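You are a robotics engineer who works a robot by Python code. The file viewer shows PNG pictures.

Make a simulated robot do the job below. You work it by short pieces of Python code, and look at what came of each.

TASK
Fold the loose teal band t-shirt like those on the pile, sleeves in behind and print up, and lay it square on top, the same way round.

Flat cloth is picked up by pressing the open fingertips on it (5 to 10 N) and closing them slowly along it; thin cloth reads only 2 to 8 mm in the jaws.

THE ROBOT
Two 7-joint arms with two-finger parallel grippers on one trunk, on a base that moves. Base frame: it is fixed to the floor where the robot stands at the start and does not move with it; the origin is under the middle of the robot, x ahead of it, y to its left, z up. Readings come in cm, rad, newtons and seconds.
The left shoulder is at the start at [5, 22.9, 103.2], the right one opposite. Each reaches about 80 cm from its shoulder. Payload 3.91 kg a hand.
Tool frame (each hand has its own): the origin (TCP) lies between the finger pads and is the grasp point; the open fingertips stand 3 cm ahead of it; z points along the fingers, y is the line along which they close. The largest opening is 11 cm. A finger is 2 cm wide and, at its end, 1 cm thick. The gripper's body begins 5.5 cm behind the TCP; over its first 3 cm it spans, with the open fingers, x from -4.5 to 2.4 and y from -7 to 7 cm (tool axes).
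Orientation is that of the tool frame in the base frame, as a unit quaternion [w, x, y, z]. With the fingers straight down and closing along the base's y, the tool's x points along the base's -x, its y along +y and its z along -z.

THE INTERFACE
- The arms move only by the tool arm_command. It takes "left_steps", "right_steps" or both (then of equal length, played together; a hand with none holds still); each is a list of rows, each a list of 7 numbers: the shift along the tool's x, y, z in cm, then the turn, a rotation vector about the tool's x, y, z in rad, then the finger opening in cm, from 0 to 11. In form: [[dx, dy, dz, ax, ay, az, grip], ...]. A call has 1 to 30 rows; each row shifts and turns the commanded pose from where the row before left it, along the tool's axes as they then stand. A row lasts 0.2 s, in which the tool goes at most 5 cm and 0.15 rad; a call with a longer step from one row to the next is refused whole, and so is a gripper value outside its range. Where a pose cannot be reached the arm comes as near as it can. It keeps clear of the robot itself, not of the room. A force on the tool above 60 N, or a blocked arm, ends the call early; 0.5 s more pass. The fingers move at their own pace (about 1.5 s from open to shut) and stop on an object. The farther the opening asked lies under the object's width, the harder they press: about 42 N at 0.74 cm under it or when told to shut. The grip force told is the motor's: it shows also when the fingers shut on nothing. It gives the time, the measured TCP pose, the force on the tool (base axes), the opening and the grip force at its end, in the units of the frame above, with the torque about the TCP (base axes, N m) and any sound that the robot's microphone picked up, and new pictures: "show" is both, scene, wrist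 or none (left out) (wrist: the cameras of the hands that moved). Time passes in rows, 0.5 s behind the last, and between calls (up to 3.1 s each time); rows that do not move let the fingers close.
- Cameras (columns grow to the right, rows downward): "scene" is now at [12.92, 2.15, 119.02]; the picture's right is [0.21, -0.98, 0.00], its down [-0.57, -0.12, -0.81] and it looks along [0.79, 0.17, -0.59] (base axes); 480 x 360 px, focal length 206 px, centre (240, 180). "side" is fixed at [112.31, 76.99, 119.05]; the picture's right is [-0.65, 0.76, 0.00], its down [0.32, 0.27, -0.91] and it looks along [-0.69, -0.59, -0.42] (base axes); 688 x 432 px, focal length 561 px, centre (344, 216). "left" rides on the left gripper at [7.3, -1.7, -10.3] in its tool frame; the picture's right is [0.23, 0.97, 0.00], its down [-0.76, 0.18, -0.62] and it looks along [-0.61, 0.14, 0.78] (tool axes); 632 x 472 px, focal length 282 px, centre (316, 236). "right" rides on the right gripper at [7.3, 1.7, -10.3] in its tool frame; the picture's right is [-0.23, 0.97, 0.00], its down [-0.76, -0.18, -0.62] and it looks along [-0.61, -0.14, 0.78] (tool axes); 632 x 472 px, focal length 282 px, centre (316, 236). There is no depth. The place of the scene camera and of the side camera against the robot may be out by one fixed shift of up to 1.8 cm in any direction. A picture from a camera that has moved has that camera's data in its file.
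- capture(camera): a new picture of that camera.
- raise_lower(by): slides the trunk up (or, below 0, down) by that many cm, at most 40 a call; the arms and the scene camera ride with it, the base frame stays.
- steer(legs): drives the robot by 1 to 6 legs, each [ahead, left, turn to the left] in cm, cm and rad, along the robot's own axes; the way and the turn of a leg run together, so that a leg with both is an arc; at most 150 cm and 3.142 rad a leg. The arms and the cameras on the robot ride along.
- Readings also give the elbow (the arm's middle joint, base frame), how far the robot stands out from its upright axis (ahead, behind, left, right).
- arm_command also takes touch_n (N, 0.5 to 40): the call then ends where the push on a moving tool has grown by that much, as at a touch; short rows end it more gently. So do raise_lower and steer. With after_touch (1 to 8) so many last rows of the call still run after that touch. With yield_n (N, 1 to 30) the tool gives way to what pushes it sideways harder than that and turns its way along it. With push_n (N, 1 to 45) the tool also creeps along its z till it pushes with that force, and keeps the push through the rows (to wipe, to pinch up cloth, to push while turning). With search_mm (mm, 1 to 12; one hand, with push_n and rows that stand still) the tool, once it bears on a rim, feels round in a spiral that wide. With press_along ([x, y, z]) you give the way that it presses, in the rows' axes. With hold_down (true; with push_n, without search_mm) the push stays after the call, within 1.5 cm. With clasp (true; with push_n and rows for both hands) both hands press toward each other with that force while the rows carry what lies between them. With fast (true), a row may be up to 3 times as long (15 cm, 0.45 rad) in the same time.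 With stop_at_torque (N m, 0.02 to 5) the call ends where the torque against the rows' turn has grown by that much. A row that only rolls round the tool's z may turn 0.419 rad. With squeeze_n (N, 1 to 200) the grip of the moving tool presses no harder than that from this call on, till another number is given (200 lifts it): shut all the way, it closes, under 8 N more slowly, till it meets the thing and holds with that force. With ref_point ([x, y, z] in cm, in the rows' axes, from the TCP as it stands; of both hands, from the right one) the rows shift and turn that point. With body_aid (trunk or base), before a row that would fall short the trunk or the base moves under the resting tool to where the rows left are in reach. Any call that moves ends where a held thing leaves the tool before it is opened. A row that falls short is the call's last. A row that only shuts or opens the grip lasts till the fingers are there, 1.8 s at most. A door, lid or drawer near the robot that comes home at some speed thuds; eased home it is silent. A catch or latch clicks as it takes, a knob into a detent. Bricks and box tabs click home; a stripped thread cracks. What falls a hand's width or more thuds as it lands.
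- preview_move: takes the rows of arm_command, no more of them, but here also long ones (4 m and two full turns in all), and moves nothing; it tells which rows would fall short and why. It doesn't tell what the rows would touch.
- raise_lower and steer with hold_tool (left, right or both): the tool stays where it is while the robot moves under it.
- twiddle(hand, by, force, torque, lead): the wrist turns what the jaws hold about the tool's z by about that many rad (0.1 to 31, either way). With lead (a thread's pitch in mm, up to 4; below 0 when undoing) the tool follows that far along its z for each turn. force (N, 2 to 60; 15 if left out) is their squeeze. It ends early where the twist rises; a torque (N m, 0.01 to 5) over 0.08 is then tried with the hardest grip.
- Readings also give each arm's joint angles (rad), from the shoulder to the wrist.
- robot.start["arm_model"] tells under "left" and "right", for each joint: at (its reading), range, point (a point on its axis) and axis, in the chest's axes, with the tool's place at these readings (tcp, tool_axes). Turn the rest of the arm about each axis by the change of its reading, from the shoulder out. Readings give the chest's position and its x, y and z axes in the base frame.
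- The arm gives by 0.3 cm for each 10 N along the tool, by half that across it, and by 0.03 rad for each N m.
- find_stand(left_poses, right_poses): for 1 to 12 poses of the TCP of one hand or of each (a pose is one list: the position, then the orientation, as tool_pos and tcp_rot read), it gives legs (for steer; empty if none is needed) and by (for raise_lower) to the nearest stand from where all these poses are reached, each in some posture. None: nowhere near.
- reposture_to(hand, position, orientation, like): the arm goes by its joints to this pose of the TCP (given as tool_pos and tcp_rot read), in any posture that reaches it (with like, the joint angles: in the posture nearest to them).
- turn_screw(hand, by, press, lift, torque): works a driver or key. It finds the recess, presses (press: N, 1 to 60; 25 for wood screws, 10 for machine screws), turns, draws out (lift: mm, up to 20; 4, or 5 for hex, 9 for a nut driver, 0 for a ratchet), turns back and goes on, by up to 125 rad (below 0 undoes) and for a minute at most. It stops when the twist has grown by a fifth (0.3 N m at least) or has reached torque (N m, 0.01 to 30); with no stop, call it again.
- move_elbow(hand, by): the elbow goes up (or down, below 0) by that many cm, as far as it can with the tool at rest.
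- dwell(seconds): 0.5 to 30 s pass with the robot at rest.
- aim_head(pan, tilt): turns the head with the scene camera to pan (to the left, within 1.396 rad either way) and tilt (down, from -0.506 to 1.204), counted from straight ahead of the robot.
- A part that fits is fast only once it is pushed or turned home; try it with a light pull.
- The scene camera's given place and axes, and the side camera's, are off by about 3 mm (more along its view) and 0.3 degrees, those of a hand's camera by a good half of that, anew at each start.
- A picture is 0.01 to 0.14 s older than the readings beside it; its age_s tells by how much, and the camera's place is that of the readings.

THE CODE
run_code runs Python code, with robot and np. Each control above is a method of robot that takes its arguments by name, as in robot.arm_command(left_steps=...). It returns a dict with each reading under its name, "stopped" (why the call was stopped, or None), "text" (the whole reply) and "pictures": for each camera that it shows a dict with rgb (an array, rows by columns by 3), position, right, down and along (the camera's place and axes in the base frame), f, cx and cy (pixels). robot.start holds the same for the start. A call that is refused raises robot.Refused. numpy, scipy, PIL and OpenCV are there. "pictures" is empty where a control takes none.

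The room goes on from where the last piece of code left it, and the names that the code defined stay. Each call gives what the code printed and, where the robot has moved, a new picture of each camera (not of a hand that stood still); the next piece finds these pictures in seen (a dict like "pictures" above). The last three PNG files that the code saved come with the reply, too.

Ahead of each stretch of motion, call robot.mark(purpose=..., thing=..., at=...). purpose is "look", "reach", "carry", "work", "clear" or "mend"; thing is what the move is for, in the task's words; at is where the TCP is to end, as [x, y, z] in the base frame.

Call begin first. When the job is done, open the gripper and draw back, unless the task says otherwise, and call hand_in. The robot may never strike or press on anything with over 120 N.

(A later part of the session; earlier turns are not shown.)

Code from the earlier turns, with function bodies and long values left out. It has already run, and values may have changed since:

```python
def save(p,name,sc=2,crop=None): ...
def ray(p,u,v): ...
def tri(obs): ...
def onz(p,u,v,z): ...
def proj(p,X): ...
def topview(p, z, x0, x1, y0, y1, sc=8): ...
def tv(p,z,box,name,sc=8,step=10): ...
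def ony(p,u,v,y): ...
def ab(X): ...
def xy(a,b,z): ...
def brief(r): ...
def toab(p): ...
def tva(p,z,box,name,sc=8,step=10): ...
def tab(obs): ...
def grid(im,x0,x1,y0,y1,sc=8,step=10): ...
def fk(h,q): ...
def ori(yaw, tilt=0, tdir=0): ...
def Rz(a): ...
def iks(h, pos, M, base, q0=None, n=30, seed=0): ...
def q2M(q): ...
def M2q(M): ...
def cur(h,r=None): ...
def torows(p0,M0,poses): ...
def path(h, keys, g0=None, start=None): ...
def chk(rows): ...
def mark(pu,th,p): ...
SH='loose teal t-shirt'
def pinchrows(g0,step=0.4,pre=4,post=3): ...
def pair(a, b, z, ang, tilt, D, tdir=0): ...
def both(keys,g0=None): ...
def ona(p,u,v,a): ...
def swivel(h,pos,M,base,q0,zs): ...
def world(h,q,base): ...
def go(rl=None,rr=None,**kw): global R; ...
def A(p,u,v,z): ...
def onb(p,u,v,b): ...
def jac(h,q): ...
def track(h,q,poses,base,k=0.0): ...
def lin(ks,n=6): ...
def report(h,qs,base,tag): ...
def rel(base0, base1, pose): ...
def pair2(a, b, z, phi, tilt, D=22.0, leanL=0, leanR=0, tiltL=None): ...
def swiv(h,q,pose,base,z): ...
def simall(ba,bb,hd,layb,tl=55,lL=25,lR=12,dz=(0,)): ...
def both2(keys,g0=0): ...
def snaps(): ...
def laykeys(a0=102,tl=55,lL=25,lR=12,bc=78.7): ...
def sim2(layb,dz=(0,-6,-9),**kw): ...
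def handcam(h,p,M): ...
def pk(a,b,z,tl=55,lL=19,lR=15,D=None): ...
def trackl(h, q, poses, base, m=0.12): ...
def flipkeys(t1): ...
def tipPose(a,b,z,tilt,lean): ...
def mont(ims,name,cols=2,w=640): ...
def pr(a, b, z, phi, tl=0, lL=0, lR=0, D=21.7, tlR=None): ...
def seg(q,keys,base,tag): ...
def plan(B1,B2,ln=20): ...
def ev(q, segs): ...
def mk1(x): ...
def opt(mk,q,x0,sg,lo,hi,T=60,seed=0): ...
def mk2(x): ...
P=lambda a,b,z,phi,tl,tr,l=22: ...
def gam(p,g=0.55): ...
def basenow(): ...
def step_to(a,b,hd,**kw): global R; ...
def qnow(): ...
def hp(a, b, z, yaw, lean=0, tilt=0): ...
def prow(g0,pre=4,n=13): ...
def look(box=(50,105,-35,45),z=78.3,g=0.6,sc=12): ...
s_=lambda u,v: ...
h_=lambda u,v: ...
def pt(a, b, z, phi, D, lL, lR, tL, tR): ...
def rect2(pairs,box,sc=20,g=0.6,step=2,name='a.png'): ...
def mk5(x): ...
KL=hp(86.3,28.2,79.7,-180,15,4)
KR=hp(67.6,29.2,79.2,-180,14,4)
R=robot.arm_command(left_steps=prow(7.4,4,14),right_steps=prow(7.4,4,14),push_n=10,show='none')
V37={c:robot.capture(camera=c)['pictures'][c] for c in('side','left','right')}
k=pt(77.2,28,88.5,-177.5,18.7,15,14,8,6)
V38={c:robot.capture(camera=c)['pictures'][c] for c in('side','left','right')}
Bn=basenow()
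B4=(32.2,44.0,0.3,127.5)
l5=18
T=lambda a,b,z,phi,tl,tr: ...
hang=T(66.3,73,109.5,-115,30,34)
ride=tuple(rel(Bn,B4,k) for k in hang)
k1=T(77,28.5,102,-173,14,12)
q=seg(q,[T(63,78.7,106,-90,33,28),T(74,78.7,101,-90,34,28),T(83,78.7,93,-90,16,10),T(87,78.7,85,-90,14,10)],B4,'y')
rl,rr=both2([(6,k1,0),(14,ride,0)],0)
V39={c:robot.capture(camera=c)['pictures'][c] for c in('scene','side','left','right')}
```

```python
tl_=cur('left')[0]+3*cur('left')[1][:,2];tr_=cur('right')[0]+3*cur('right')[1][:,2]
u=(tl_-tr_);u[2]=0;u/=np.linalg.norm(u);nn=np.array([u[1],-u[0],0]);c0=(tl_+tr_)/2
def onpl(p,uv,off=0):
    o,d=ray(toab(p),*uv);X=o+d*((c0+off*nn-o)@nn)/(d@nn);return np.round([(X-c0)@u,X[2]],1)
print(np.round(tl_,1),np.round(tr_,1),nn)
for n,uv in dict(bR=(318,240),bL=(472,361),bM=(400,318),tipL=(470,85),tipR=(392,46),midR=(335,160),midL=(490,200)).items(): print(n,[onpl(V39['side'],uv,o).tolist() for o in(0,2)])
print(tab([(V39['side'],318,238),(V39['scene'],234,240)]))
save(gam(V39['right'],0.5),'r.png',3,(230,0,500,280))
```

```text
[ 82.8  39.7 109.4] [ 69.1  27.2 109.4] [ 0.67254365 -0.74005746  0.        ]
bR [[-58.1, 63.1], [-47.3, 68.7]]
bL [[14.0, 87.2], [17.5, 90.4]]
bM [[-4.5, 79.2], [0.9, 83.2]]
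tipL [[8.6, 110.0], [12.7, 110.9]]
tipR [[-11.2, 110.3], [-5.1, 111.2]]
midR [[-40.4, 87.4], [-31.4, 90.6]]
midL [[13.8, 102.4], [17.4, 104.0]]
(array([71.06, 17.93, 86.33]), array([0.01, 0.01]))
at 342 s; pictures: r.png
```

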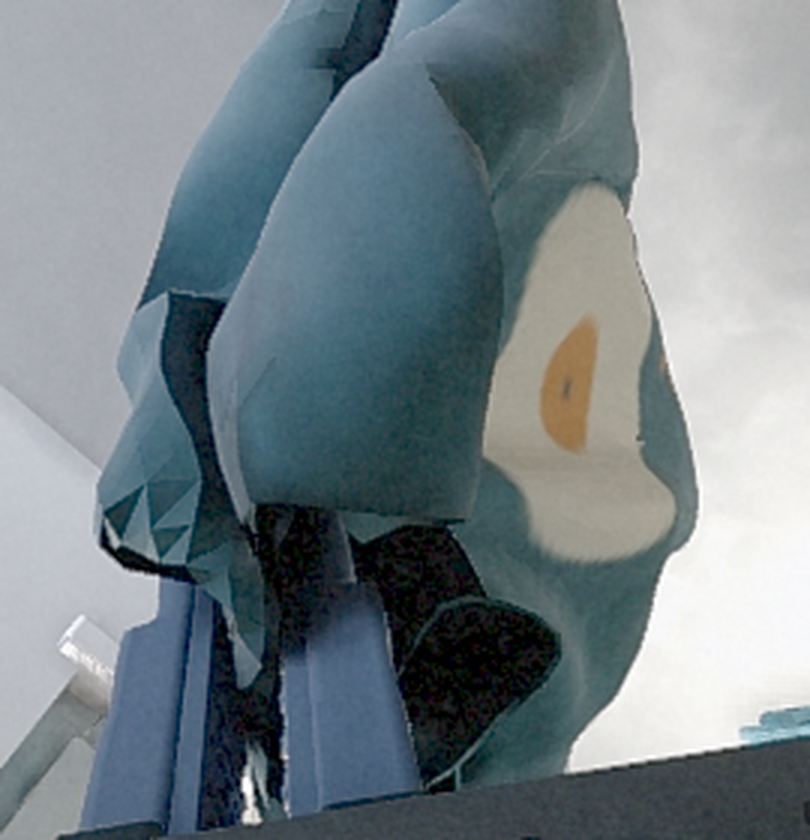

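```python
B4=(27,44.0,0.3,127.5)
q=qnow()
for h,qq in zip(('left','right'),q):
    p_,M_,pts=world(h,qq,B4);print(h,np.round(p_,1),'elbow',np.round(pts[3],1),'wrist',np.round(pts[5],1))
q=seg(q,[T(58.5,78.7,107,-90,30,26),T(67,78.7,104,-90,32,26),T(74,78.7,98,-90,24,18)],B4,'y')
q=seg(q,[T(87,78.7,85,-90,12,6)],(34.5,45,0.3,127.5),'z')
mark('carry',SH,(87,88,88))
step_to(*B4[:3])
V40={c:robot.capture(camera=c)['pictures'][c] for c in('scene','side','left','right')}
save(gam(V40['scene'],0.6),'s2.png',2)
```

```text
left [ 63.5  81.1 111.9] elbow [ 32.2  91.6 109.5] wrist [ 53.   79.6 127.7]
right [ 55.3  64.4 111.7] elbow [ 62.8  41.7 134.6] wrist [ 43.6  63.4 126.7]
   y left margin 0.16 (j4) |q6|min 1.62 maxstep 0.06 elbow b max 93 zmin 107 end q [ 0.66  0.55 -0.55  1.66  0.4  -1.62  1.81] elb [ 38.  87. 107.]
   y right margin 0.15 (j2) |q6|min 1.02 maxstep 0.06 elbow b max 41 zmin 126 end q [ 1.55  0.03 -1.85  1.39  1.22 -1.02  0.19] elb [ 68.  34. 126.]
   z left margin 0.41 (j6) |q6|min 1.36 maxstep 0.13 elbow b max 88 zmin 107 end q [ 0.82  0.26 -0.7   0.93  0.32 -1.36  1.7 ] elb [ 53.  82. 108.]
   z right margin 0.31 (j2) |q6|min 0.87 maxstep 0.13 elbow b max 38 zmin 117 end q [ 1.23 -0.09 -1.78  0.73  1.51 -0.87 -0.43] elb [ 72.  38. 117.]
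stopped None t 344.4
left ab [ 63.77  80.52 111.88] F [0.2, -1.0, -0.9] open 0.75 gf 28.3 elbow [ 32.3  91.2 109.4] q [0.569, 0.77, -0.33, 2.231, 0.808, -1.754, 1.637]
right ab [ 55.41  63.83 111.76] F [1.2, 0.8, -1.3] open 0.82 gf 35.9 elbow [ 62.8  41.1 134.6] q [1.827, -0.269, -1.73, 1.841, 1.258, -1.742, 1.159]
base ab [27.1 43.1] 0.505 chest z 127.47 out [49.0, 30.0, 52.0, 30.0]
at 346 s; pictures: scene, right, left, side, s2.png
```

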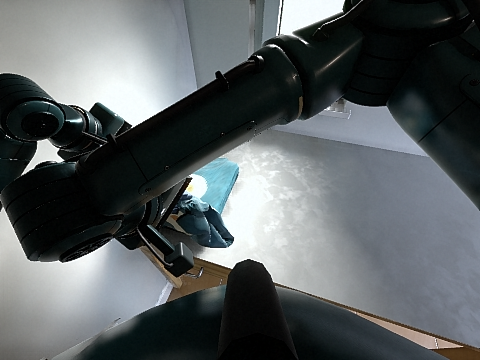

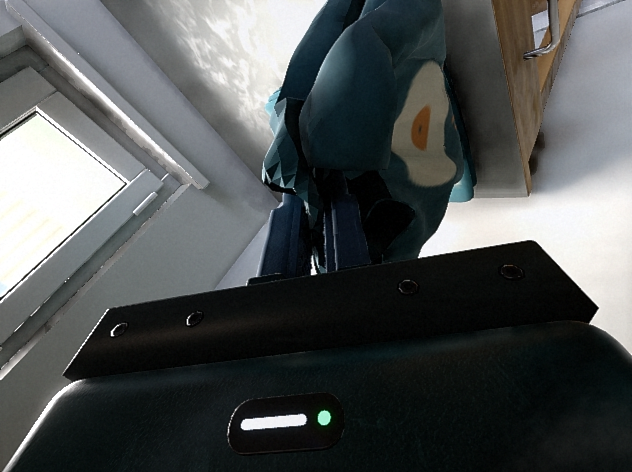

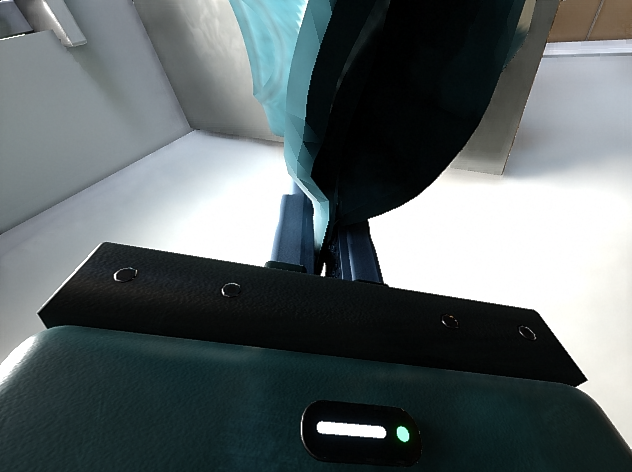

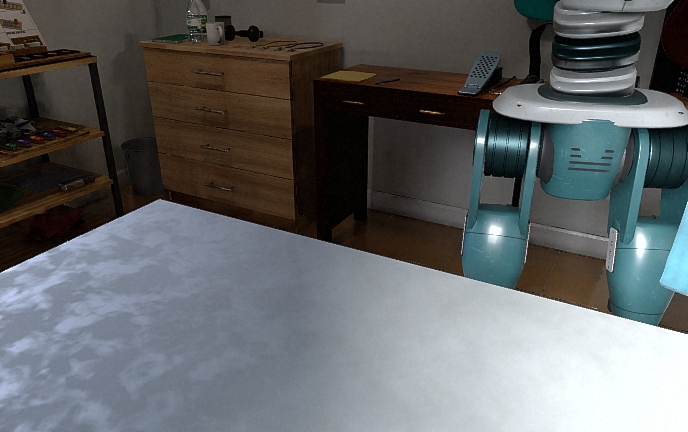

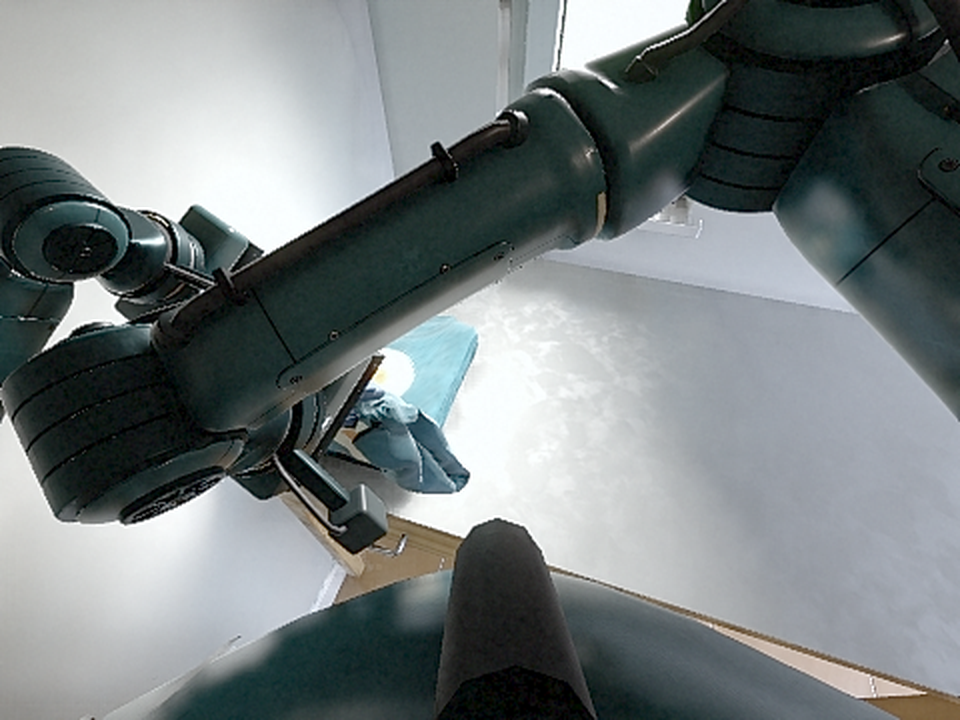

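```python
print(R['text'][-420:])
Bn=basenow()
T=lambda a,b,z,phi,tl,tr: pt(a,b,z,phi,18.7,l5,l5,tl,tr)
print('corner',A(V40['scene'],234,240,86.3),tab([(V40['side'],660,285),(V40['scene'],234,240)]))
for ze in(106,104,102):
    q0=swiv('left',R['left_joint angles'],cur('left')[:2],Bn,ze)
    print(ze,np.round(q0,2),np.round(world('left',q0,Bn)[2][3],1))
    for tl in(30,40):
        q=seg([q0,R['right_joint angles']],[T(59.5,78.2,107,-90,tl,24),T(67,78.7,104,-90,tl,24),T(74,78.7,98,-90,24,18)],Bn,'y%d'%tl)
```

```text
t_gripper_force: 35.9
right_joint angles: [1.827, -0.269, -1.73, 1.841, 1.258, -1.742, 1.159]
right_elbow: [52.89, 53.31, 134.6]
trunk travel left (down, up): [-49.5, 0.8]
robot x, y, heading: [17.48, 47.79, 0.505]
stands out: [49.0, 30.0, 52.0, 30.0]
chest position: [17.41, 48.25, 127.47]
chest axes: [[0.875, 0.4841, -0.0003], [-0.4841, 0.875, 0.0], [0.0002, 0.0001, 1.0]]
head pan, tilt: [0.0, 0.848]
stops so far: 1
corner [62.6 56.2 86.3] (array([62.64, 56.53, 86.24]), array([0.36, 0.36]))
106 [ 0.51  0.61 -0.19  2.22  0.7  -1.87  1.49] [ 33.7  87.2 106. ]
   y30 left margin 0.12 (j6) |q6|min 1.64 maxstep 0.05 elbow b max 89 zmin 106 end q [ 0.62  0.5  -0.44  1.66  0.34 -1.64  1.72] elb [ 38.  85. 106.]
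   y30 right margin 0.15 (j2) |q6|min 1.03 maxstep 0.07 elbow b max 40 zmin 126 end q [ 1.53 -0.   -1.83  1.34  1.22 -1.03  0.17] elb [ 68.  34. 126.]
   y40 left margin 0.11 (j4) |q6|min 1.59 maxstep 0.07 elbow b max 87 zmin 103 end q [ 0.58  0.43 -0.36  1.66  0.26 -1.66  1.65] elb [ 38.  83. 105.]
   y40 right margin 0.15 (j2) |q6|min 1.03 maxstep 0.07 elbow b max 40 zmin 126 end q [ 1.53 -0.   -1.83  1.34  1.22 -1.03  0.17] elb [ 68.  34. 126.]
104 [ 0.48  0.48 -0.11  2.22  0.6  -1.95  1.38] [ 35.   84.3 104. ]
   y30 left margin 0.12 (j6) |q6|min 1.64 maxstep 0.05 elbow b max 89 zmin 106 end q [ 0.62  0.5  -0.44  1.66  0.34 -1.64  1.72] elb [ 38.  85. 106.]
   y30 right margin 0.15 (j2) |q6|min 1.03 maxstep 0.07 elbow b max 40 zmin 126 end q [ 1.53 -0.   -1.83  1.34  1.22 -1.03  0.17] elb [ 68.  34. 126.]
   y40 left margin 0.11 (j4) |q6|min 1.61 maxstep 0.07 elbow b max 86 zmin 102 end q [ 0.57  0.39 -0.31  1.66  0.22 -1.67  1.61] elb [ 38.  82. 104.]
   y40 right margin 0.15 (j2) |q6|min 1.03 maxstep 0.07 elbow b max 40 zmin 126 end q [ 1.53 -0.   -1.83  1.34  1.22 -1.03  0.17] elb [ 68.  34. 126.]
102 [ 0.47  0.3  -0.01  2.22  0.44 -2.04  1.2 ] [ 37.2  79.6 102. ]
   y30 left margin 0.09 (j6) |q6|min 1.64 maxstep 0.09 elbow b max 89 zmin 105 end q [ 0.62  0.5  -0.44  1.66  0.34 -1.64  1.72] elb [ 38.  85. 106.]
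   y30 right margin 0.15 (j2) |q6|min 1.03 maxstep 0.07 elbow b max 40 zmin 126 end q [ 1.53 -0.   -1.83  1.34  1.22 -1.03  0.17] elb [ 68.  34. 126.]
   y40 left margin 0.11 (j4) |q6|min 1.62 maxstep 0.07 elbow b max 86 zmin 102 end q [ 0.57  0.38 -0.3   1.66  0.21 -1.67  1.6 ] elb [ 38.  82. 104.]
   y40 right margin 0.15 (j2) |q6|min 1.03 maxstep 0.07 elbow b max 40 zmin 126 end q [ 1.53 -0.   -1.83  1.34  1.22 -1.03  0.17] elb [ 68.  34. 126.]
at 346 s; pictures: none, as the robot has not moved
```

```python
mark('carry',SH,(87,88,88))
R=robot.move_elbow(hand='left',by=-4.5);brief(R)
Bn=basenow()
k=pt(58.8,78.4,107.3,-99,18.7,18,18,40,24)
q=seg(qnow(),[k],Bn,'x')
rl,rr=both2([(6,k,0)],0)
go(rl,rr,show='none')
V41={c:robot.capture(camera=c)['pictures'][c] for c in('scene','left','right')}
save(gam(V41['scene'],0.6),'s2.png',4,(60,130,300,310))
```

```text
stopped None t 346.9
left ab [ 63.73  80.56 111.91] F [0.0, -1.0, -1.4] open 0.75 gf 28.1 elbow [ 34.6  85.8 104.6] q [0.494, 0.524, -0.148, 2.231, 0.637, -1.927, 1.435]
right ab [ 55.39  63.83 111.77] F [1.1, 1.0, -1.4] open 0.82 gf 36.0 elbow [ 62.8  41.1 134.6] q [1.827, -0.269, -1.728, 1.841, 1.258, -1.744, 1.157]
base ab [27.1 43.1] 0.505 chest z 127.44 out [49.0, 30.0, 45.0, 30.0]
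   x left margin 0.12 (j6) |q6|min 1.69 maxstep 0.05 elbow b max 86 zmin 102 end q [ 0.11  0.59  0.18  2.36  0.57 -1.69  1.52] elb [ 25.  85. 102.]
   x right margin 0.14 (j2) |q6|min 1.46 maxstep 0.04 elbow b max 40 zmin 132 end q [ 1.74 -0.21 -1.71  1.75  1.19 -1.46  0.83] elb [ 64.  39. 132.]
[(6, np.float64(1.46), np.float64(0.057)), (6, np.float64(0.83), np.float64(0.056))] every row is in reach
stopped None t 349.7
left ab [ 58.31  86.87 109.48] F [-0.1, -0.9, -1.1] open 0.75 gf 28.3 elbow [ 23.3  87.1 104. ] q [0.089, 0.686, 0.124, 2.377, 0.595, -1.635, 1.63]
right ab [ 56.11  68.34 109.9 ] F [0.9, 0.8, -0.9] open 0.82 gf 35.9 elbow [ 64.5  39.4 132.3] q [1.738, -0.195, -1.717, 1.772, 1.185, -1.466, 0.84]
base ab [27.1 43.1] 0.505 chest z 127.57 out [46.0, 30.0, 50.0, 30.0]
at 350 s; pictures: scene, right, left, side, s2.png
```

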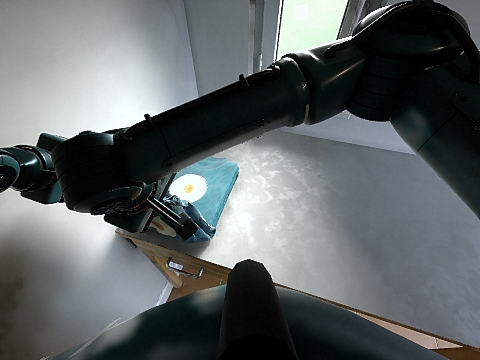

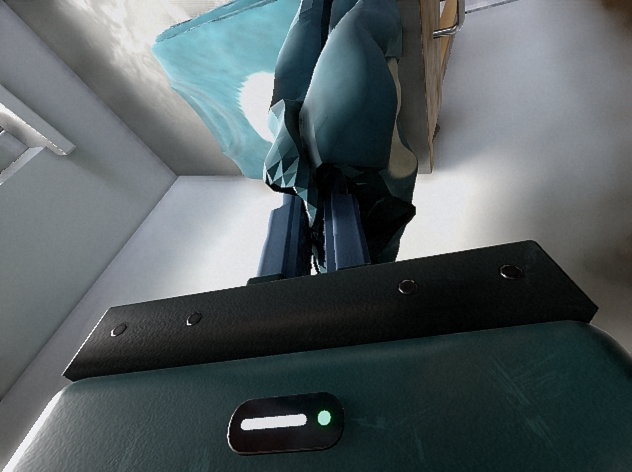

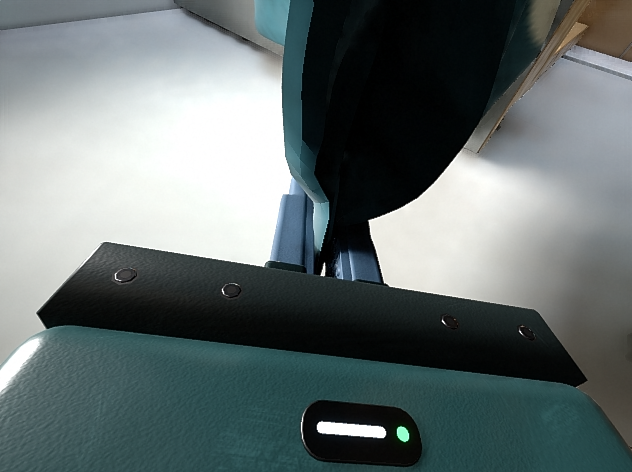

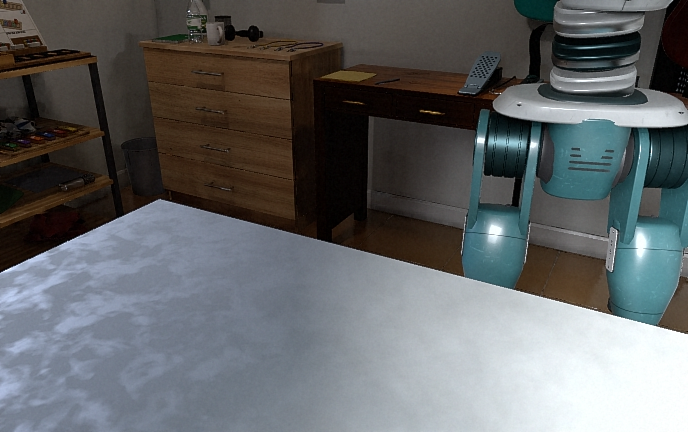

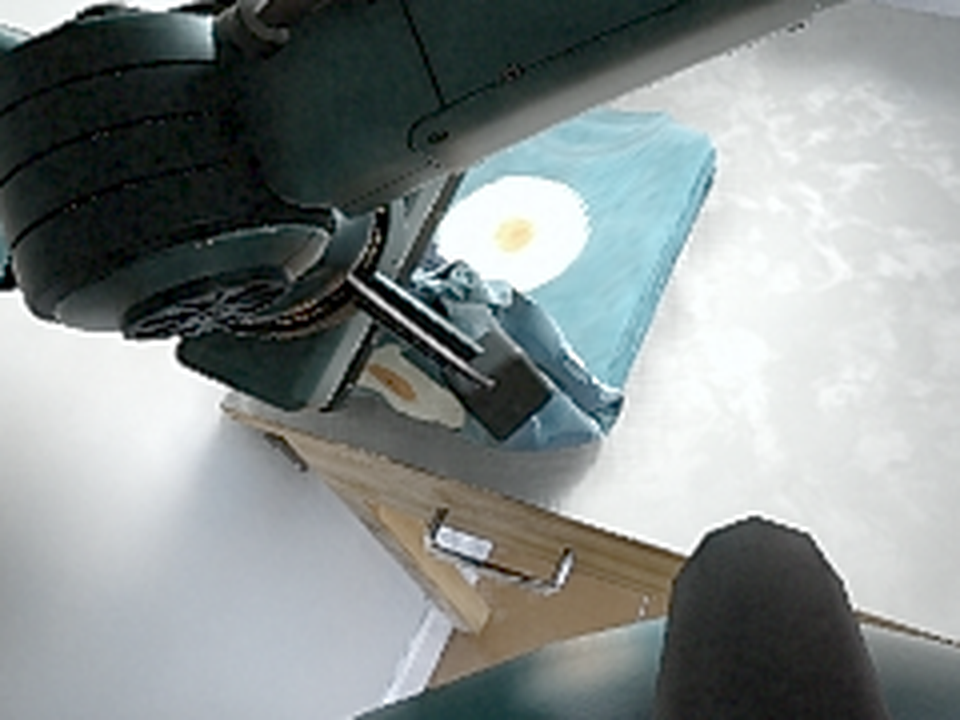

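```python
print([A(V41['scene'],*uv,84.2).tolist() for uv in[(215,229),(212,238)]])
Bn=basenow()
U=lambda a,b,z,phi,tl,tr: pt(a,b,z,phi,18.7,18,18,tl,tr)
ks=[(3,U(59.5,78.6,105,-98,39,23),0),(6,U(65,78.7,103.6,-94,36,22),0),(9,U(70.5,78.5,101.3,-91,32,20),0),(12,U(74.5,78.2,98,-90,26,16),0)]
q=seg(qnow(),[k[1] for k in ks],Bn,'x')
B5=(34.5,43.7,0.295,127.5)
print([np.round(world(h,qq,B5)[0],1) for h,qq in zip(('left','right'),q)],np.round(world('left',q[0],B5)[2][3],1))
q=seg(q,[U(87,78.7,85,-90,10,6)],B5,'z')
rl,rr=both2(ks,0)
mark('carry',SH,(87,88,88))
go(rl,rr,show='none')
V42={c:robot.capture(camera=c)['pictures'][c] for c in('scene','left','right')}
save(gam(V42['scene'],0.7),'s2.png',4,(60,130,300,310))
```

```text
[[65.2, 63.2, 84.2], [62.2, 62.9, 84.2]]
   x left margin 0.14 (j4) |q6|min 1.57 maxstep 0.03 elbow b max 87 zmin 103 end q [ 0.57  0.43 -0.37  1.67  0.25 -1.63  1.67] elb [ 38.  83. 105.]
   x right margin 0.21 (j2) |q6|min 1.03 maxstep 0.03 elbow b max 39 zmin 126 end q [ 1.52  0.02 -1.82  1.33  1.26 -1.03  0.12] elb [ 68.  33. 126.]
[array([ 80.7,  87.2, 100.5]), array([ 81.2,  68.5, 100.7])] [ 45.4  83.6 104.5]
   z left margin 0.40 (j6) |q6|min 1.38 maxstep 0.15 elbow b max 83 zmin 105 end q [ 0.81  0.2  -0.52  0.86  0.19 -1.38  1.58] elb [ 53.  79. 108.]
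   z right margin 0.24 (j2) |q6|min 0.89 maxstep 0.15 elbow b max 38 zmin 116 end q [ 1.21 -0.16 -1.75  0.61  1.51 -0.89 -0.49] elb [ 71.  38. 116.]
[(12, np.float64(2.03), np.float64(0.035)), (12, np.float64(2.47), np.float64(0.024))] every row is in reach
stopped None t 352.8
left ab [ 73.28  86.59 100.55] F [0.0, -0.3, -0.8] open 0.75 gf 27.8 elbow [ 38.1  83.2 104.3] q [0.571, 0.415, -0.367, 1.677, 0.243, -1.635, 1.672]
right ab [ 73.76  67.89 100.71] F [0.6, 0.7, -0.9] open 0.82 gf 35.8 elbow [ 67.9  32.9 125.4] q [1.52, 0.038, -1.81, 1.347, 1.251, -1.031, 0.12]
base ab [27.1 43.1] 0.505 chest z 127.45 out [59.0, 30.0, 42.0, 30.0]
at 353 s; pictures: scene, right, left, side, s2.png
```

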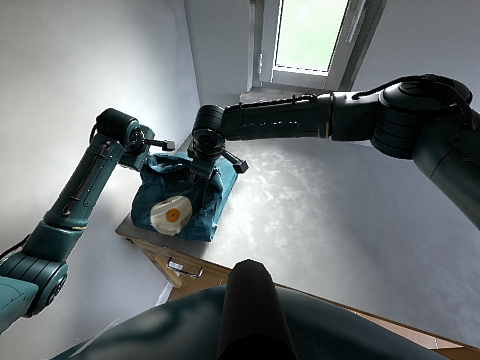

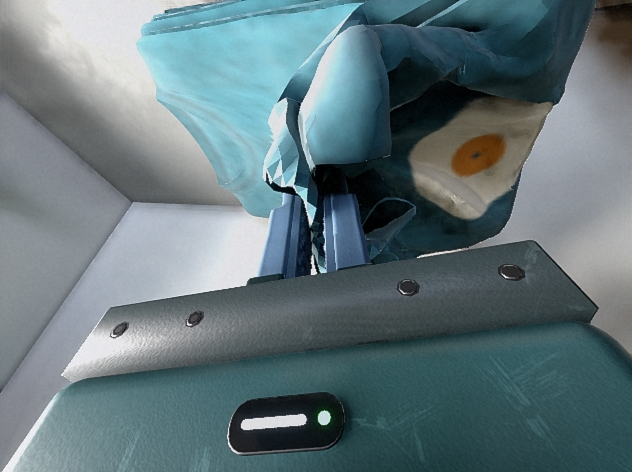

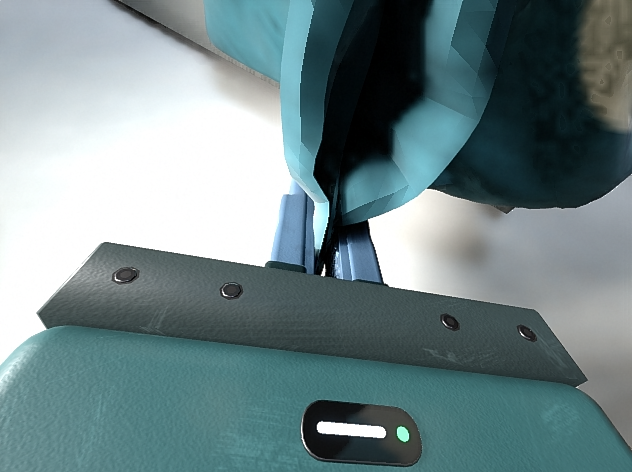

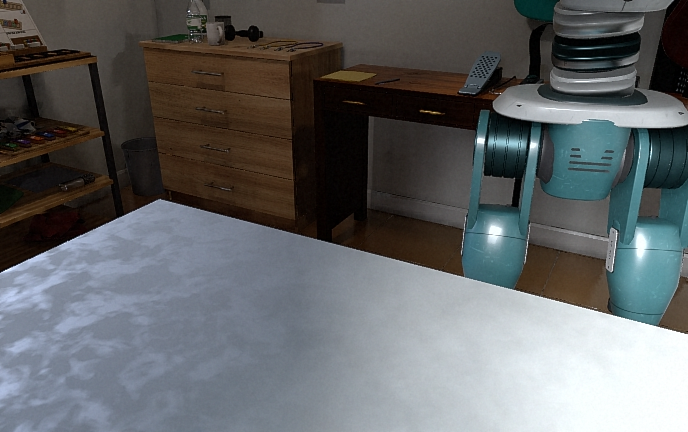

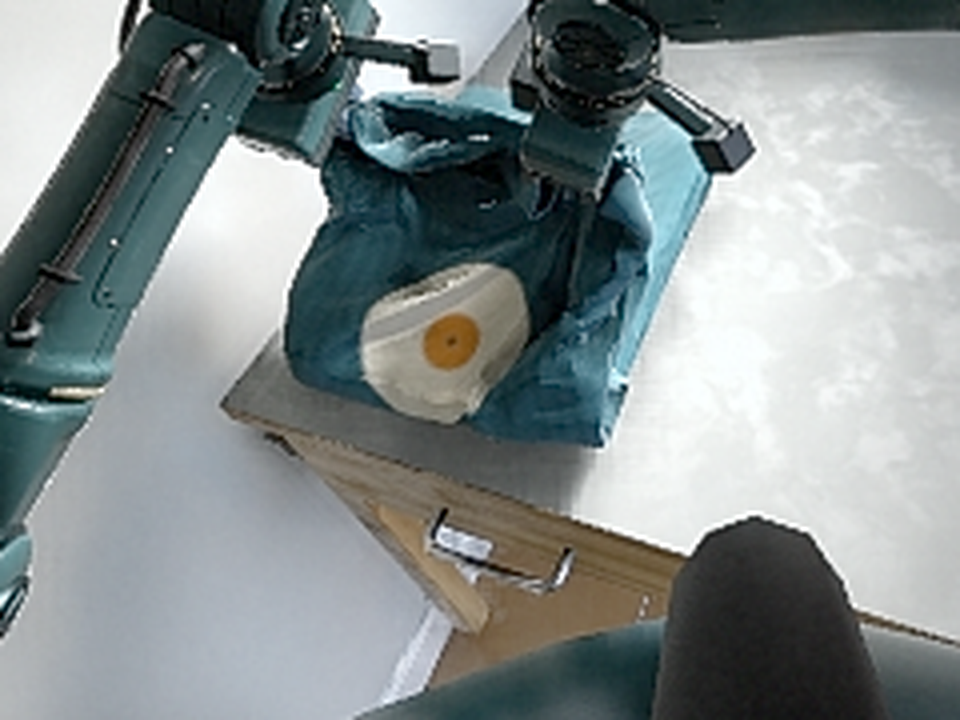

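```python
mark('carry',SH,(87,88,88))
step_to(35,43.9,0.295)
Bn=basenow()
ks=[(3,U(85.5,78.7,92,-90,18,12),0),(6,U(87.5,78.7,86.5,-90,11,8),0)]
q=seg(qnow(),[k[1] for k in ks],Bn,'x')
rl,rr=both2(ks,0)
go(rl,rr,show='none')
V43={c:robot.capture(camera=c)['pictures'][c] for c in('scene','left','right')}
save(gam(V43['scene'],0.7),'s2.png',5,(90,130,270,290))
tva(V43['scene'],84.5,(55,110,55,100),'a.png',16,5)
```

```text
stopped None t 355.0
left ab [ 81.13  87.3  100.56] F [-0.1, -0.6, -1.0] open 0.75 gf 28.3 elbow [ 45.9  84.  104.3] q [0.571, 0.414, -0.367, 1.677, 0.243, -1.634, 1.672]
right ab [ 81.56  68.69 100.75] F [0.8, 0.7, -0.5] open 0.82 gf 36.4 elbow [ 75.8  33.6 125.4] q [1.52, 0.037, -1.81, 1.347, 1.25, -1.033, 0.122]
base ab [34.8 44.3] 0.504 chest z 127.43 out [59.0, 30.0, 42.0, 30.0]
   x left margin 0.38 (j6) |q6|min 1.42 maxstep 0.06 elbow b max 84 zmin 104 end q [ 0.8   0.21 -0.51  0.94  0.18 -1.42  1.59] elb [ 53.  79. 107.]
   x right margin 0.30 (j2) |q6|min 0.89 maxstep 0.05 elbow b max 37 zmin 117 end q [ 1.25 -0.1  -1.77  0.76  1.45 -0.89 -0.39] elb [ 72.  37. 117.]
[(6, np.float64(2.38), np.float64(0.047)), (6, np.float64(2.4), np.float64(0.023))] every row is in reach
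stopped None t 358.3
left ab [86.98 87.12 89.3 ] F [1.1, -0.3, 0.4] open 0.72 gf 27.4 elbow [ 53.6  79.4 107.2] q [0.791, 0.199, -0.49, 0.946, 0.164, -1.429, 1.581]
right ab [87.17 68.43 89.38] F [0.8, 0.5, 0.7] open 0.82 gf 36.3 elbow [ 72.8  36.8 117.2] q [1.241, -0.089, -1.742, 0.773, 1.41, -0.901, -0.379]
base ab [34.8 44.3] 0.504 chest z 127.45 out [66.0, 30.0, 35.0, 30.0]
at 360 s; pictures: scene, right, left, side, s2.png, a.png
```

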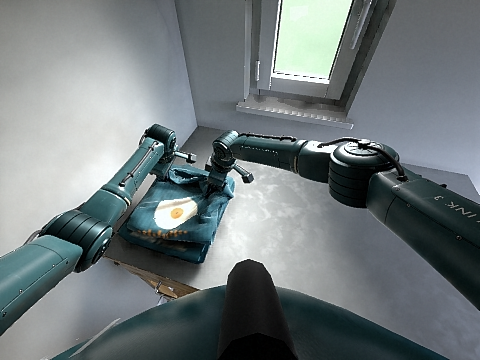

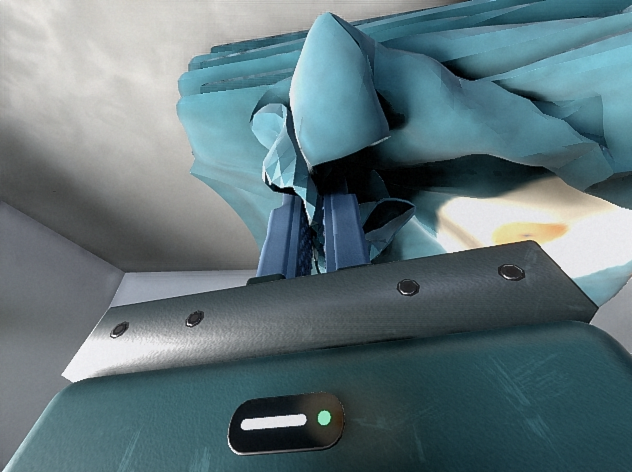

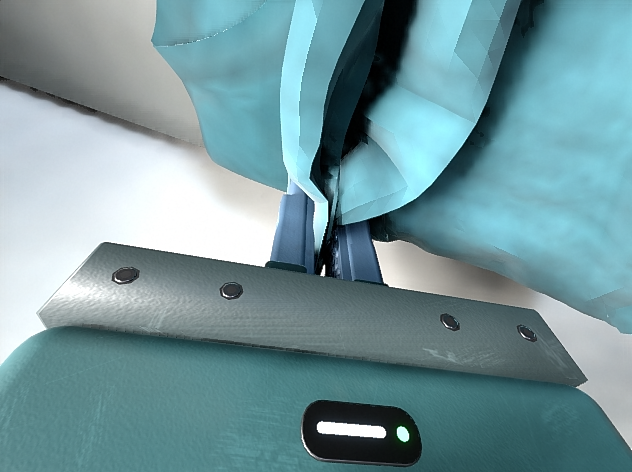

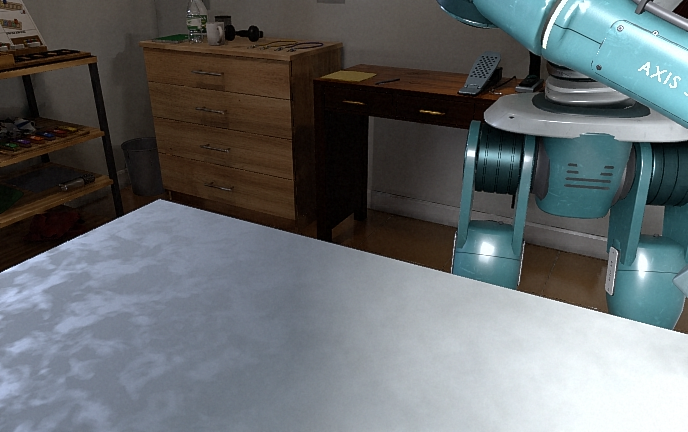

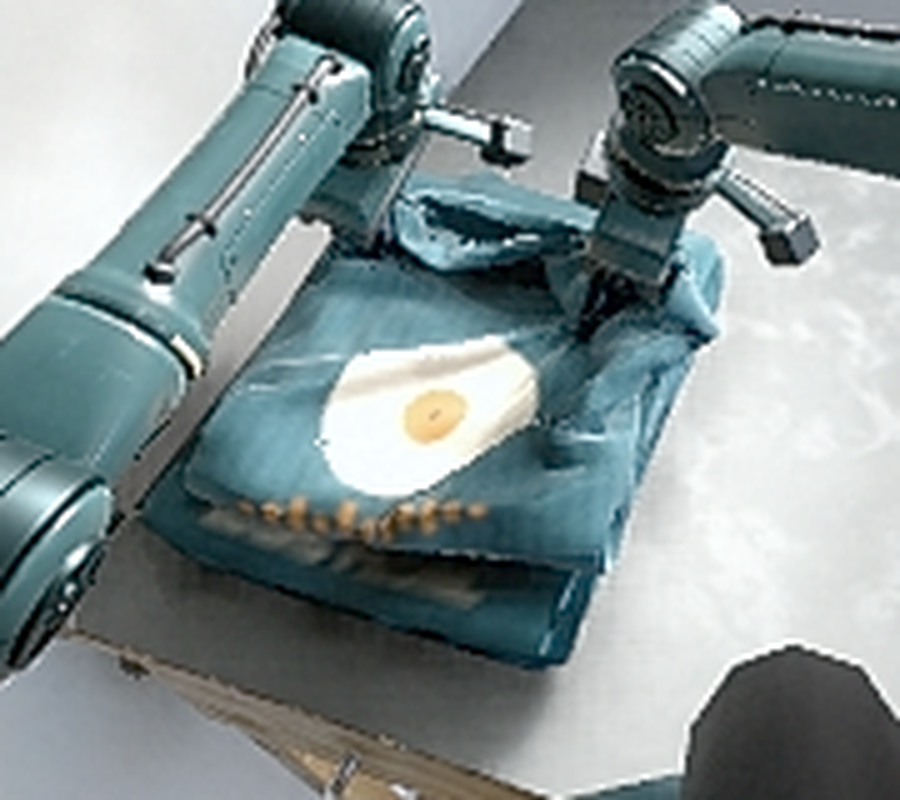

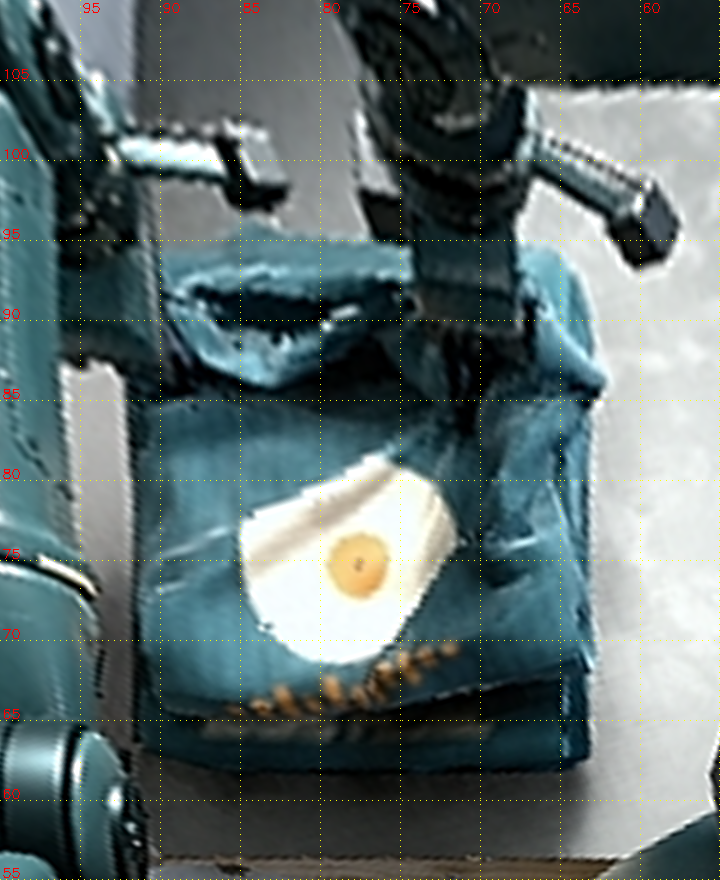

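```python
brief(R)
Bn=basenow()
ks=[(3,U(85.5,78.7,92.5,-90,18,12),0),(6,U(81,78.7,98.5,-90,26,16),0)]
q=seg(qnow(),[k[1] for k in ks],Bn,'x')
B6=(23,43,0.295,127.5)
print([np.round(world(h,qq,B6)[0],1) for h,qq in zip(('left','right'),q)],np.round(world('left',q[0],B6)[2][3],1))
ks2=[(4,U(62,78.2,104.5,-94,36,22),0),(7,U(56,78.4,107.3,-99,40,24),0),(9,U(54.5,78.5,105.5,-99,40,22),0),(12,U(55,78.5,102,-98,36,20),0),(15,U(60.5,78.2,99.5,-93,32,18),0)]
q=seg(q,[k[1] for k in ks2],B6,'y')
B7=(36,44.3,0.295,127.5)
print([np.round(world(h,qq,B7)[0],1) for h,qq in zip(('left','right'),q)],np.round(world('left',q[0],B7)[2][3],1))
q=seg(q,[U(78.5,78.7,86.5,-90,8,4),U(81,78.7,84,-90,0,0),pt(92.5,78.7,85,-90,21,18,24,22,18)],B7,'z')
```

```text
stopped None t 358.3
left ab [86.98 87.12 89.3 ] F [1.1, -0.3, 0.4] open 0.72 gf 27.4 elbow [ 53.6  79.4 107.2] q [0.791, 0.199, -0.49, 0.946, 0.164, -1.429, 1.581]
right ab [87.17 68.43 89.38] F [0.8, 0.5, 0.7] open 0.82 gf 36.3 elbow [ 72.8  36.8 117.2] q [1.241, -0.089, -1.742, 0.773, 1.41, -0.901, -0.379]
base ab [34.8 44.3] 0.504 chest z 127.45 out [66.0, 30.0, 35.0, 30.0]
   x left margin 0.33 (j6) |q6|min 1.45 maxstep 0.06 elbow b max 84 zmin 104 end q [ 0.54  0.42 -0.34  1.74  0.24 -1.67  1.66] elb [ 45.  84. 104.]
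   x right margin 0.33 (j2) |q6|min 0.91 maxstep 0.05 elbow b max 36 zmin 118 end q [ 1.51  0.05 -1.78  1.4   1.21 -1.07  0.16] elb [ 76.  33. 125.]
[array([ 67.9,  85.9, 101.1]), array([ 68.4,  67.2, 101.3])] [ 33.2  82.6 103.9]
   y left margin 0.16 (j4) |q6|min 1.57 maxstep 0.05 elbow b max 86 zmin 102 end q [ 0.21  0.54 -0.12  2.1   0.32 -1.62  1.63] elb [ 24.  84. 102.]
   y right margin 0.20 (j2) |q6|min 1.10 maxstep 0.05 elbow b max 39 zmin 126 end q [ 1.56 -0.05 -1.82  1.63  1.1  -1.2   0.55] elb [ 63.  35. 127.]
[array([ 72.4,  88. , 101.9]), array([ 72.1,  69.3, 102.2])] [ 36.8  85.  101.8]
   z left margin 0.34 (j6) |q6|min 1.14 maxstep 0.10 elbow b max 85 zmin 102 end q [ 0.79  0.17 -0.44  0.82  0.12 -1.14  1.61] elb [ 55.  79. 107.]
   z right margin 0.35 (j2) |q6|min 0.65 maxstep 0.09 elbow b max 36 zmin 116 end q [ 1.22 -0.01 -1.84  0.82  1.29 -0.65 -0.32] elb [ 74.  35. 117.]
at 360 s; pictures: none, as the robot has not moved
```

```python
print(B6,B7)
print([(k[0],np.round(ab(k[1][0][0]),1),np.round(ab(k[1][1][0]),1),k[2]) for k in ks])
print([(k[0],np.round(ab(k[1][0][0]),1),np.round(ab(k[1][1][0]),1),k[2]) for k in ks2])
pic=robot.capture(camera='scene')['pictures']['scene']
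from PIL import Image
Image.fromarray(pic['rgb']).resize((1440,1080),Image.BICUBIC).save('s.png')
tva(pic,84.5,(55,110,55,100),'a.png',16,5)
```

```text
(23, 43, 0.295, 127.5) (36, 44.3, 0.295, 127.5)
[(3, array([100.9,  67.6,  95.2]), array([97.3, 49.2, 95.3]), 0), (6, array([ 96.2,  68.6, 101.1]), array([ 92.7,  50.2, 101.2]), 0)]
[(4, array([ 77.7,  72.1, 106.8]), array([ 73.1,  54. , 107.1]), 0), (7, array([ 72.4,  73.5, 109.5]), array([ 66.3,  55.8, 109.9]), 0), (9, array([ 71. ,  73.9, 107.7]), array([ 65. ,  56.2, 108.1]), 0), (12, array([ 71.5,  73.8, 104.3]), array([ 65.7,  56. , 104.7]), 0), (15, array([ 76.2,  72.4, 101.9]), array([ 72. ,  54.2, 102.2]), 0)]
at 360 s; pictures: s.png, a.png
```

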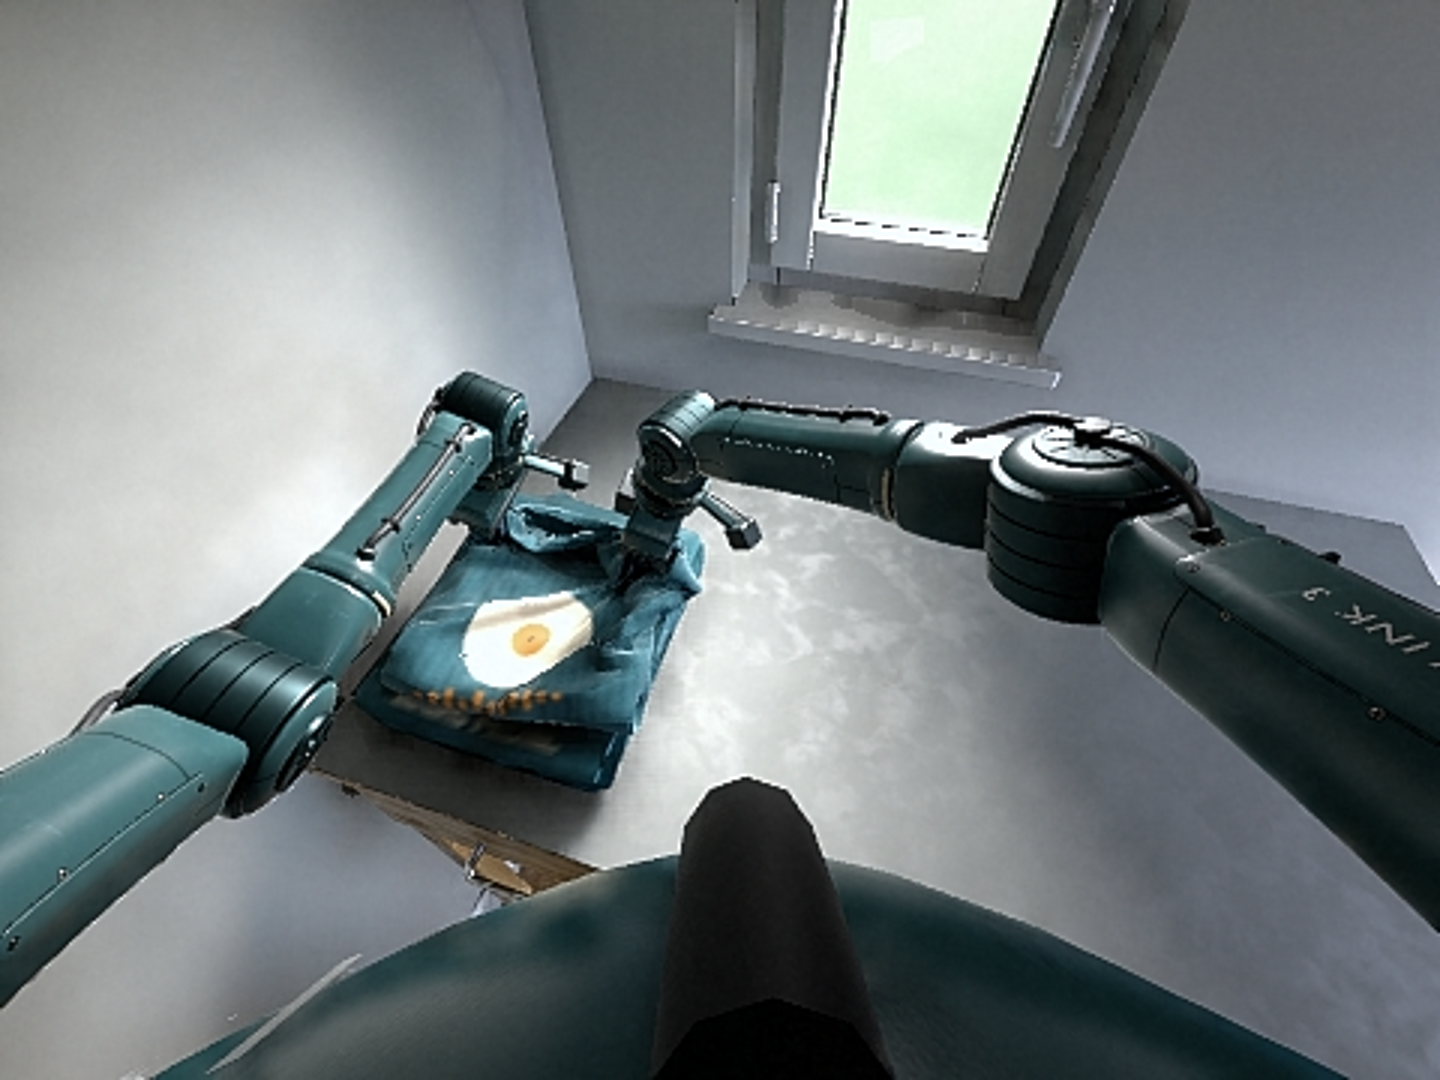

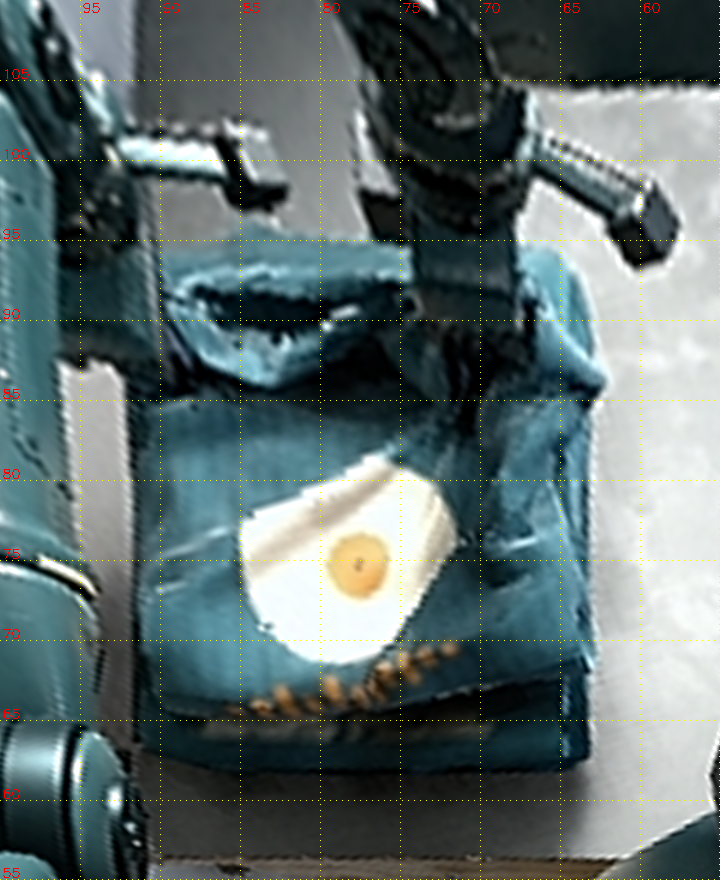

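```python
mark('mend',SH,(78.5,78.7,89))
rl,rr=both2(ks,0);go(rl,rr)
step_to(23,43,0.295)
rl,rr=both2(ks2,0)
print(robot.preview_move(left_steps=rl,right_steps=rr)['text'])
print(basenow(),cur('left')[0],cur('right')[0])
```

```text
[(6, np.float64(2.74), np.float64(0.047)), (6, np.float64(2.73), np.float64(0.023))] every row is in reach
stopped None t 362.1
left ab [ 79.65  87.23 100.97] F [0.3, -1.0, -0.8] open 0.72 gf 27.0 elbow [ 44.9  84.2 103.9] q [0.536, 0.433, -0.342, 1.747, 0.251, -1.672, 1.669]
right ab [ 80.28  68.4  101.24] F [0.6, 0.9, -0.8] open 0.82 gf 36.0 elbow [ 76.   33.3 126. ] q [1.541, 0.049, -1.815, 1.41, 1.25, -1.042, 0.175]
base ab [34.8 44.3] 0.504 chest z 127.33 out [58.0, 30.0, 42.0, 30.0]
stopped None t 364.2
left ab [ 67.88  85.88 100.91] F [0.7, -0.8, -0.6] open 0.72 gf 27.4 elbow [ 33.1  82.8 103.9] q [0.536, 0.431, -0.342, 1.747, 0.251, -1.672, 1.669]
right ab [ 68.48  67.07 101.17] F [0.8, 1.2, -0.8] open 0.82 gf 36.3 elbow [ 64.2  31.9 125.9] q [1.541, 0.049, -1.817, 1.408, 1.248, -1.042, 0.175]
base ab [23.2 42.9] 0.507 chest z 127.38 out [58.0, 30.0, 42.0, 30.0]
every row is in reach
(np.float64(23.152862245519827), np.float64(42.90616587205133), 0.29700000000000004, 127.38) [ 67.88297363  85.87573343 100.91      ] [ 68.47555037  67.06903907 101.17      ]
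at 364 s; pictures: scene, right, left, side
```

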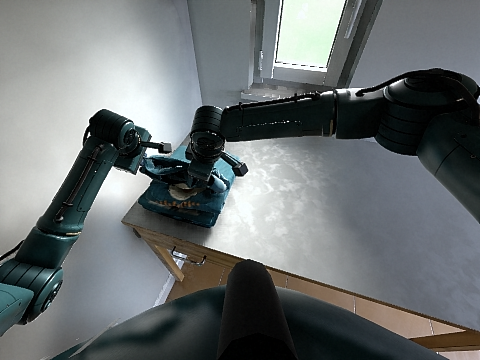

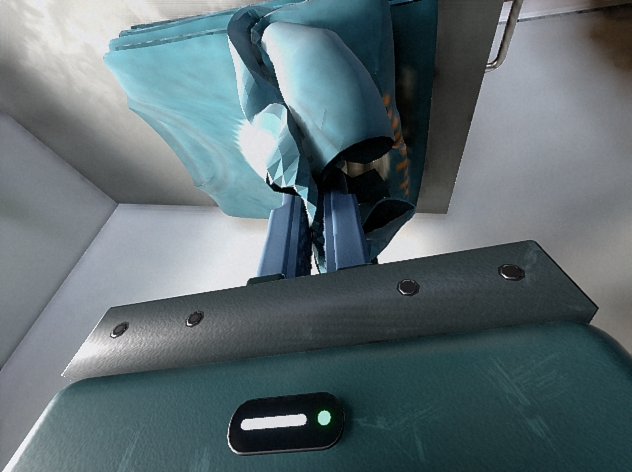

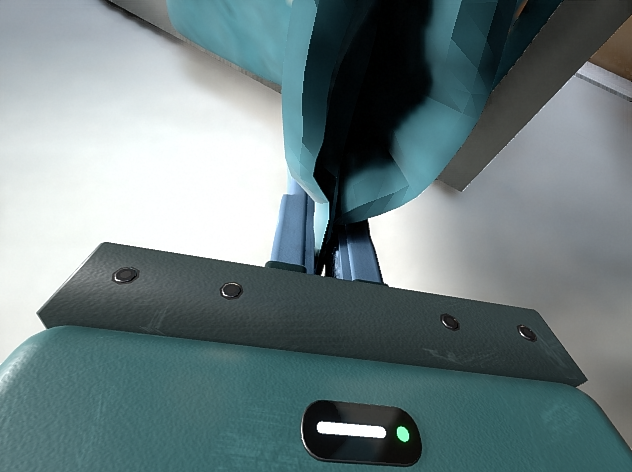

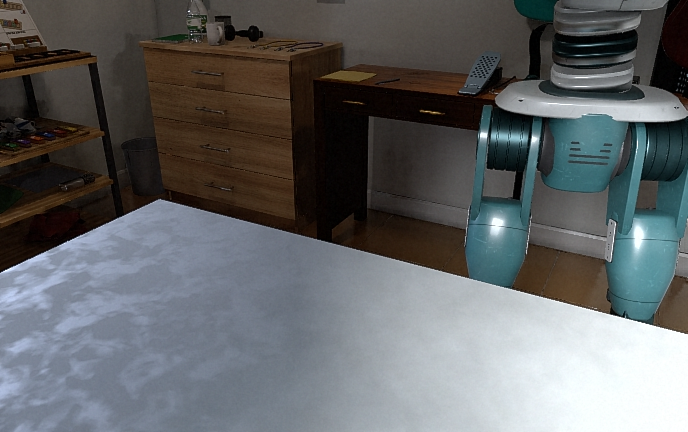

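```python
go(rl,rr)
pic=robot.capture(camera='scene')['pictures']['scene']
Image.fromarray(gam(pic,0.7)[80:320,60:320]).resize((1300,1200),Image.BICUBIC).save('s.png')
```

```text
[(15, np.float64(2.45), np.float64(0.047)), (15, np.float64(3.05), np.float64(0.033))] every row is in reach
stopped None t 367.8
left ab [ 59.31  86.64 101.95] F [-0.4, -0.8, -0.9] open 0.72 gf 27.4 elbow [ 23.7  83.8 101.8] q [0.209, 0.55, -0.12, 2.115, 0.326, -1.621, 1.634]
right ab [ 59.02  67.92 102.26] F [1.0, 0.7, -1.1] open 0.82 gf 36.1 elbow [ 63.   35.  127.5] q [1.593, -0.059, -1.843, 1.635, 1.124, -1.178, 0.567]
base ab [23.1 42.9] 0.507 chest z 127.39 out [50.0, 30.0, 46.0, 30.0]
at 369 s; pictures: scene, right, left, side, s.png
```

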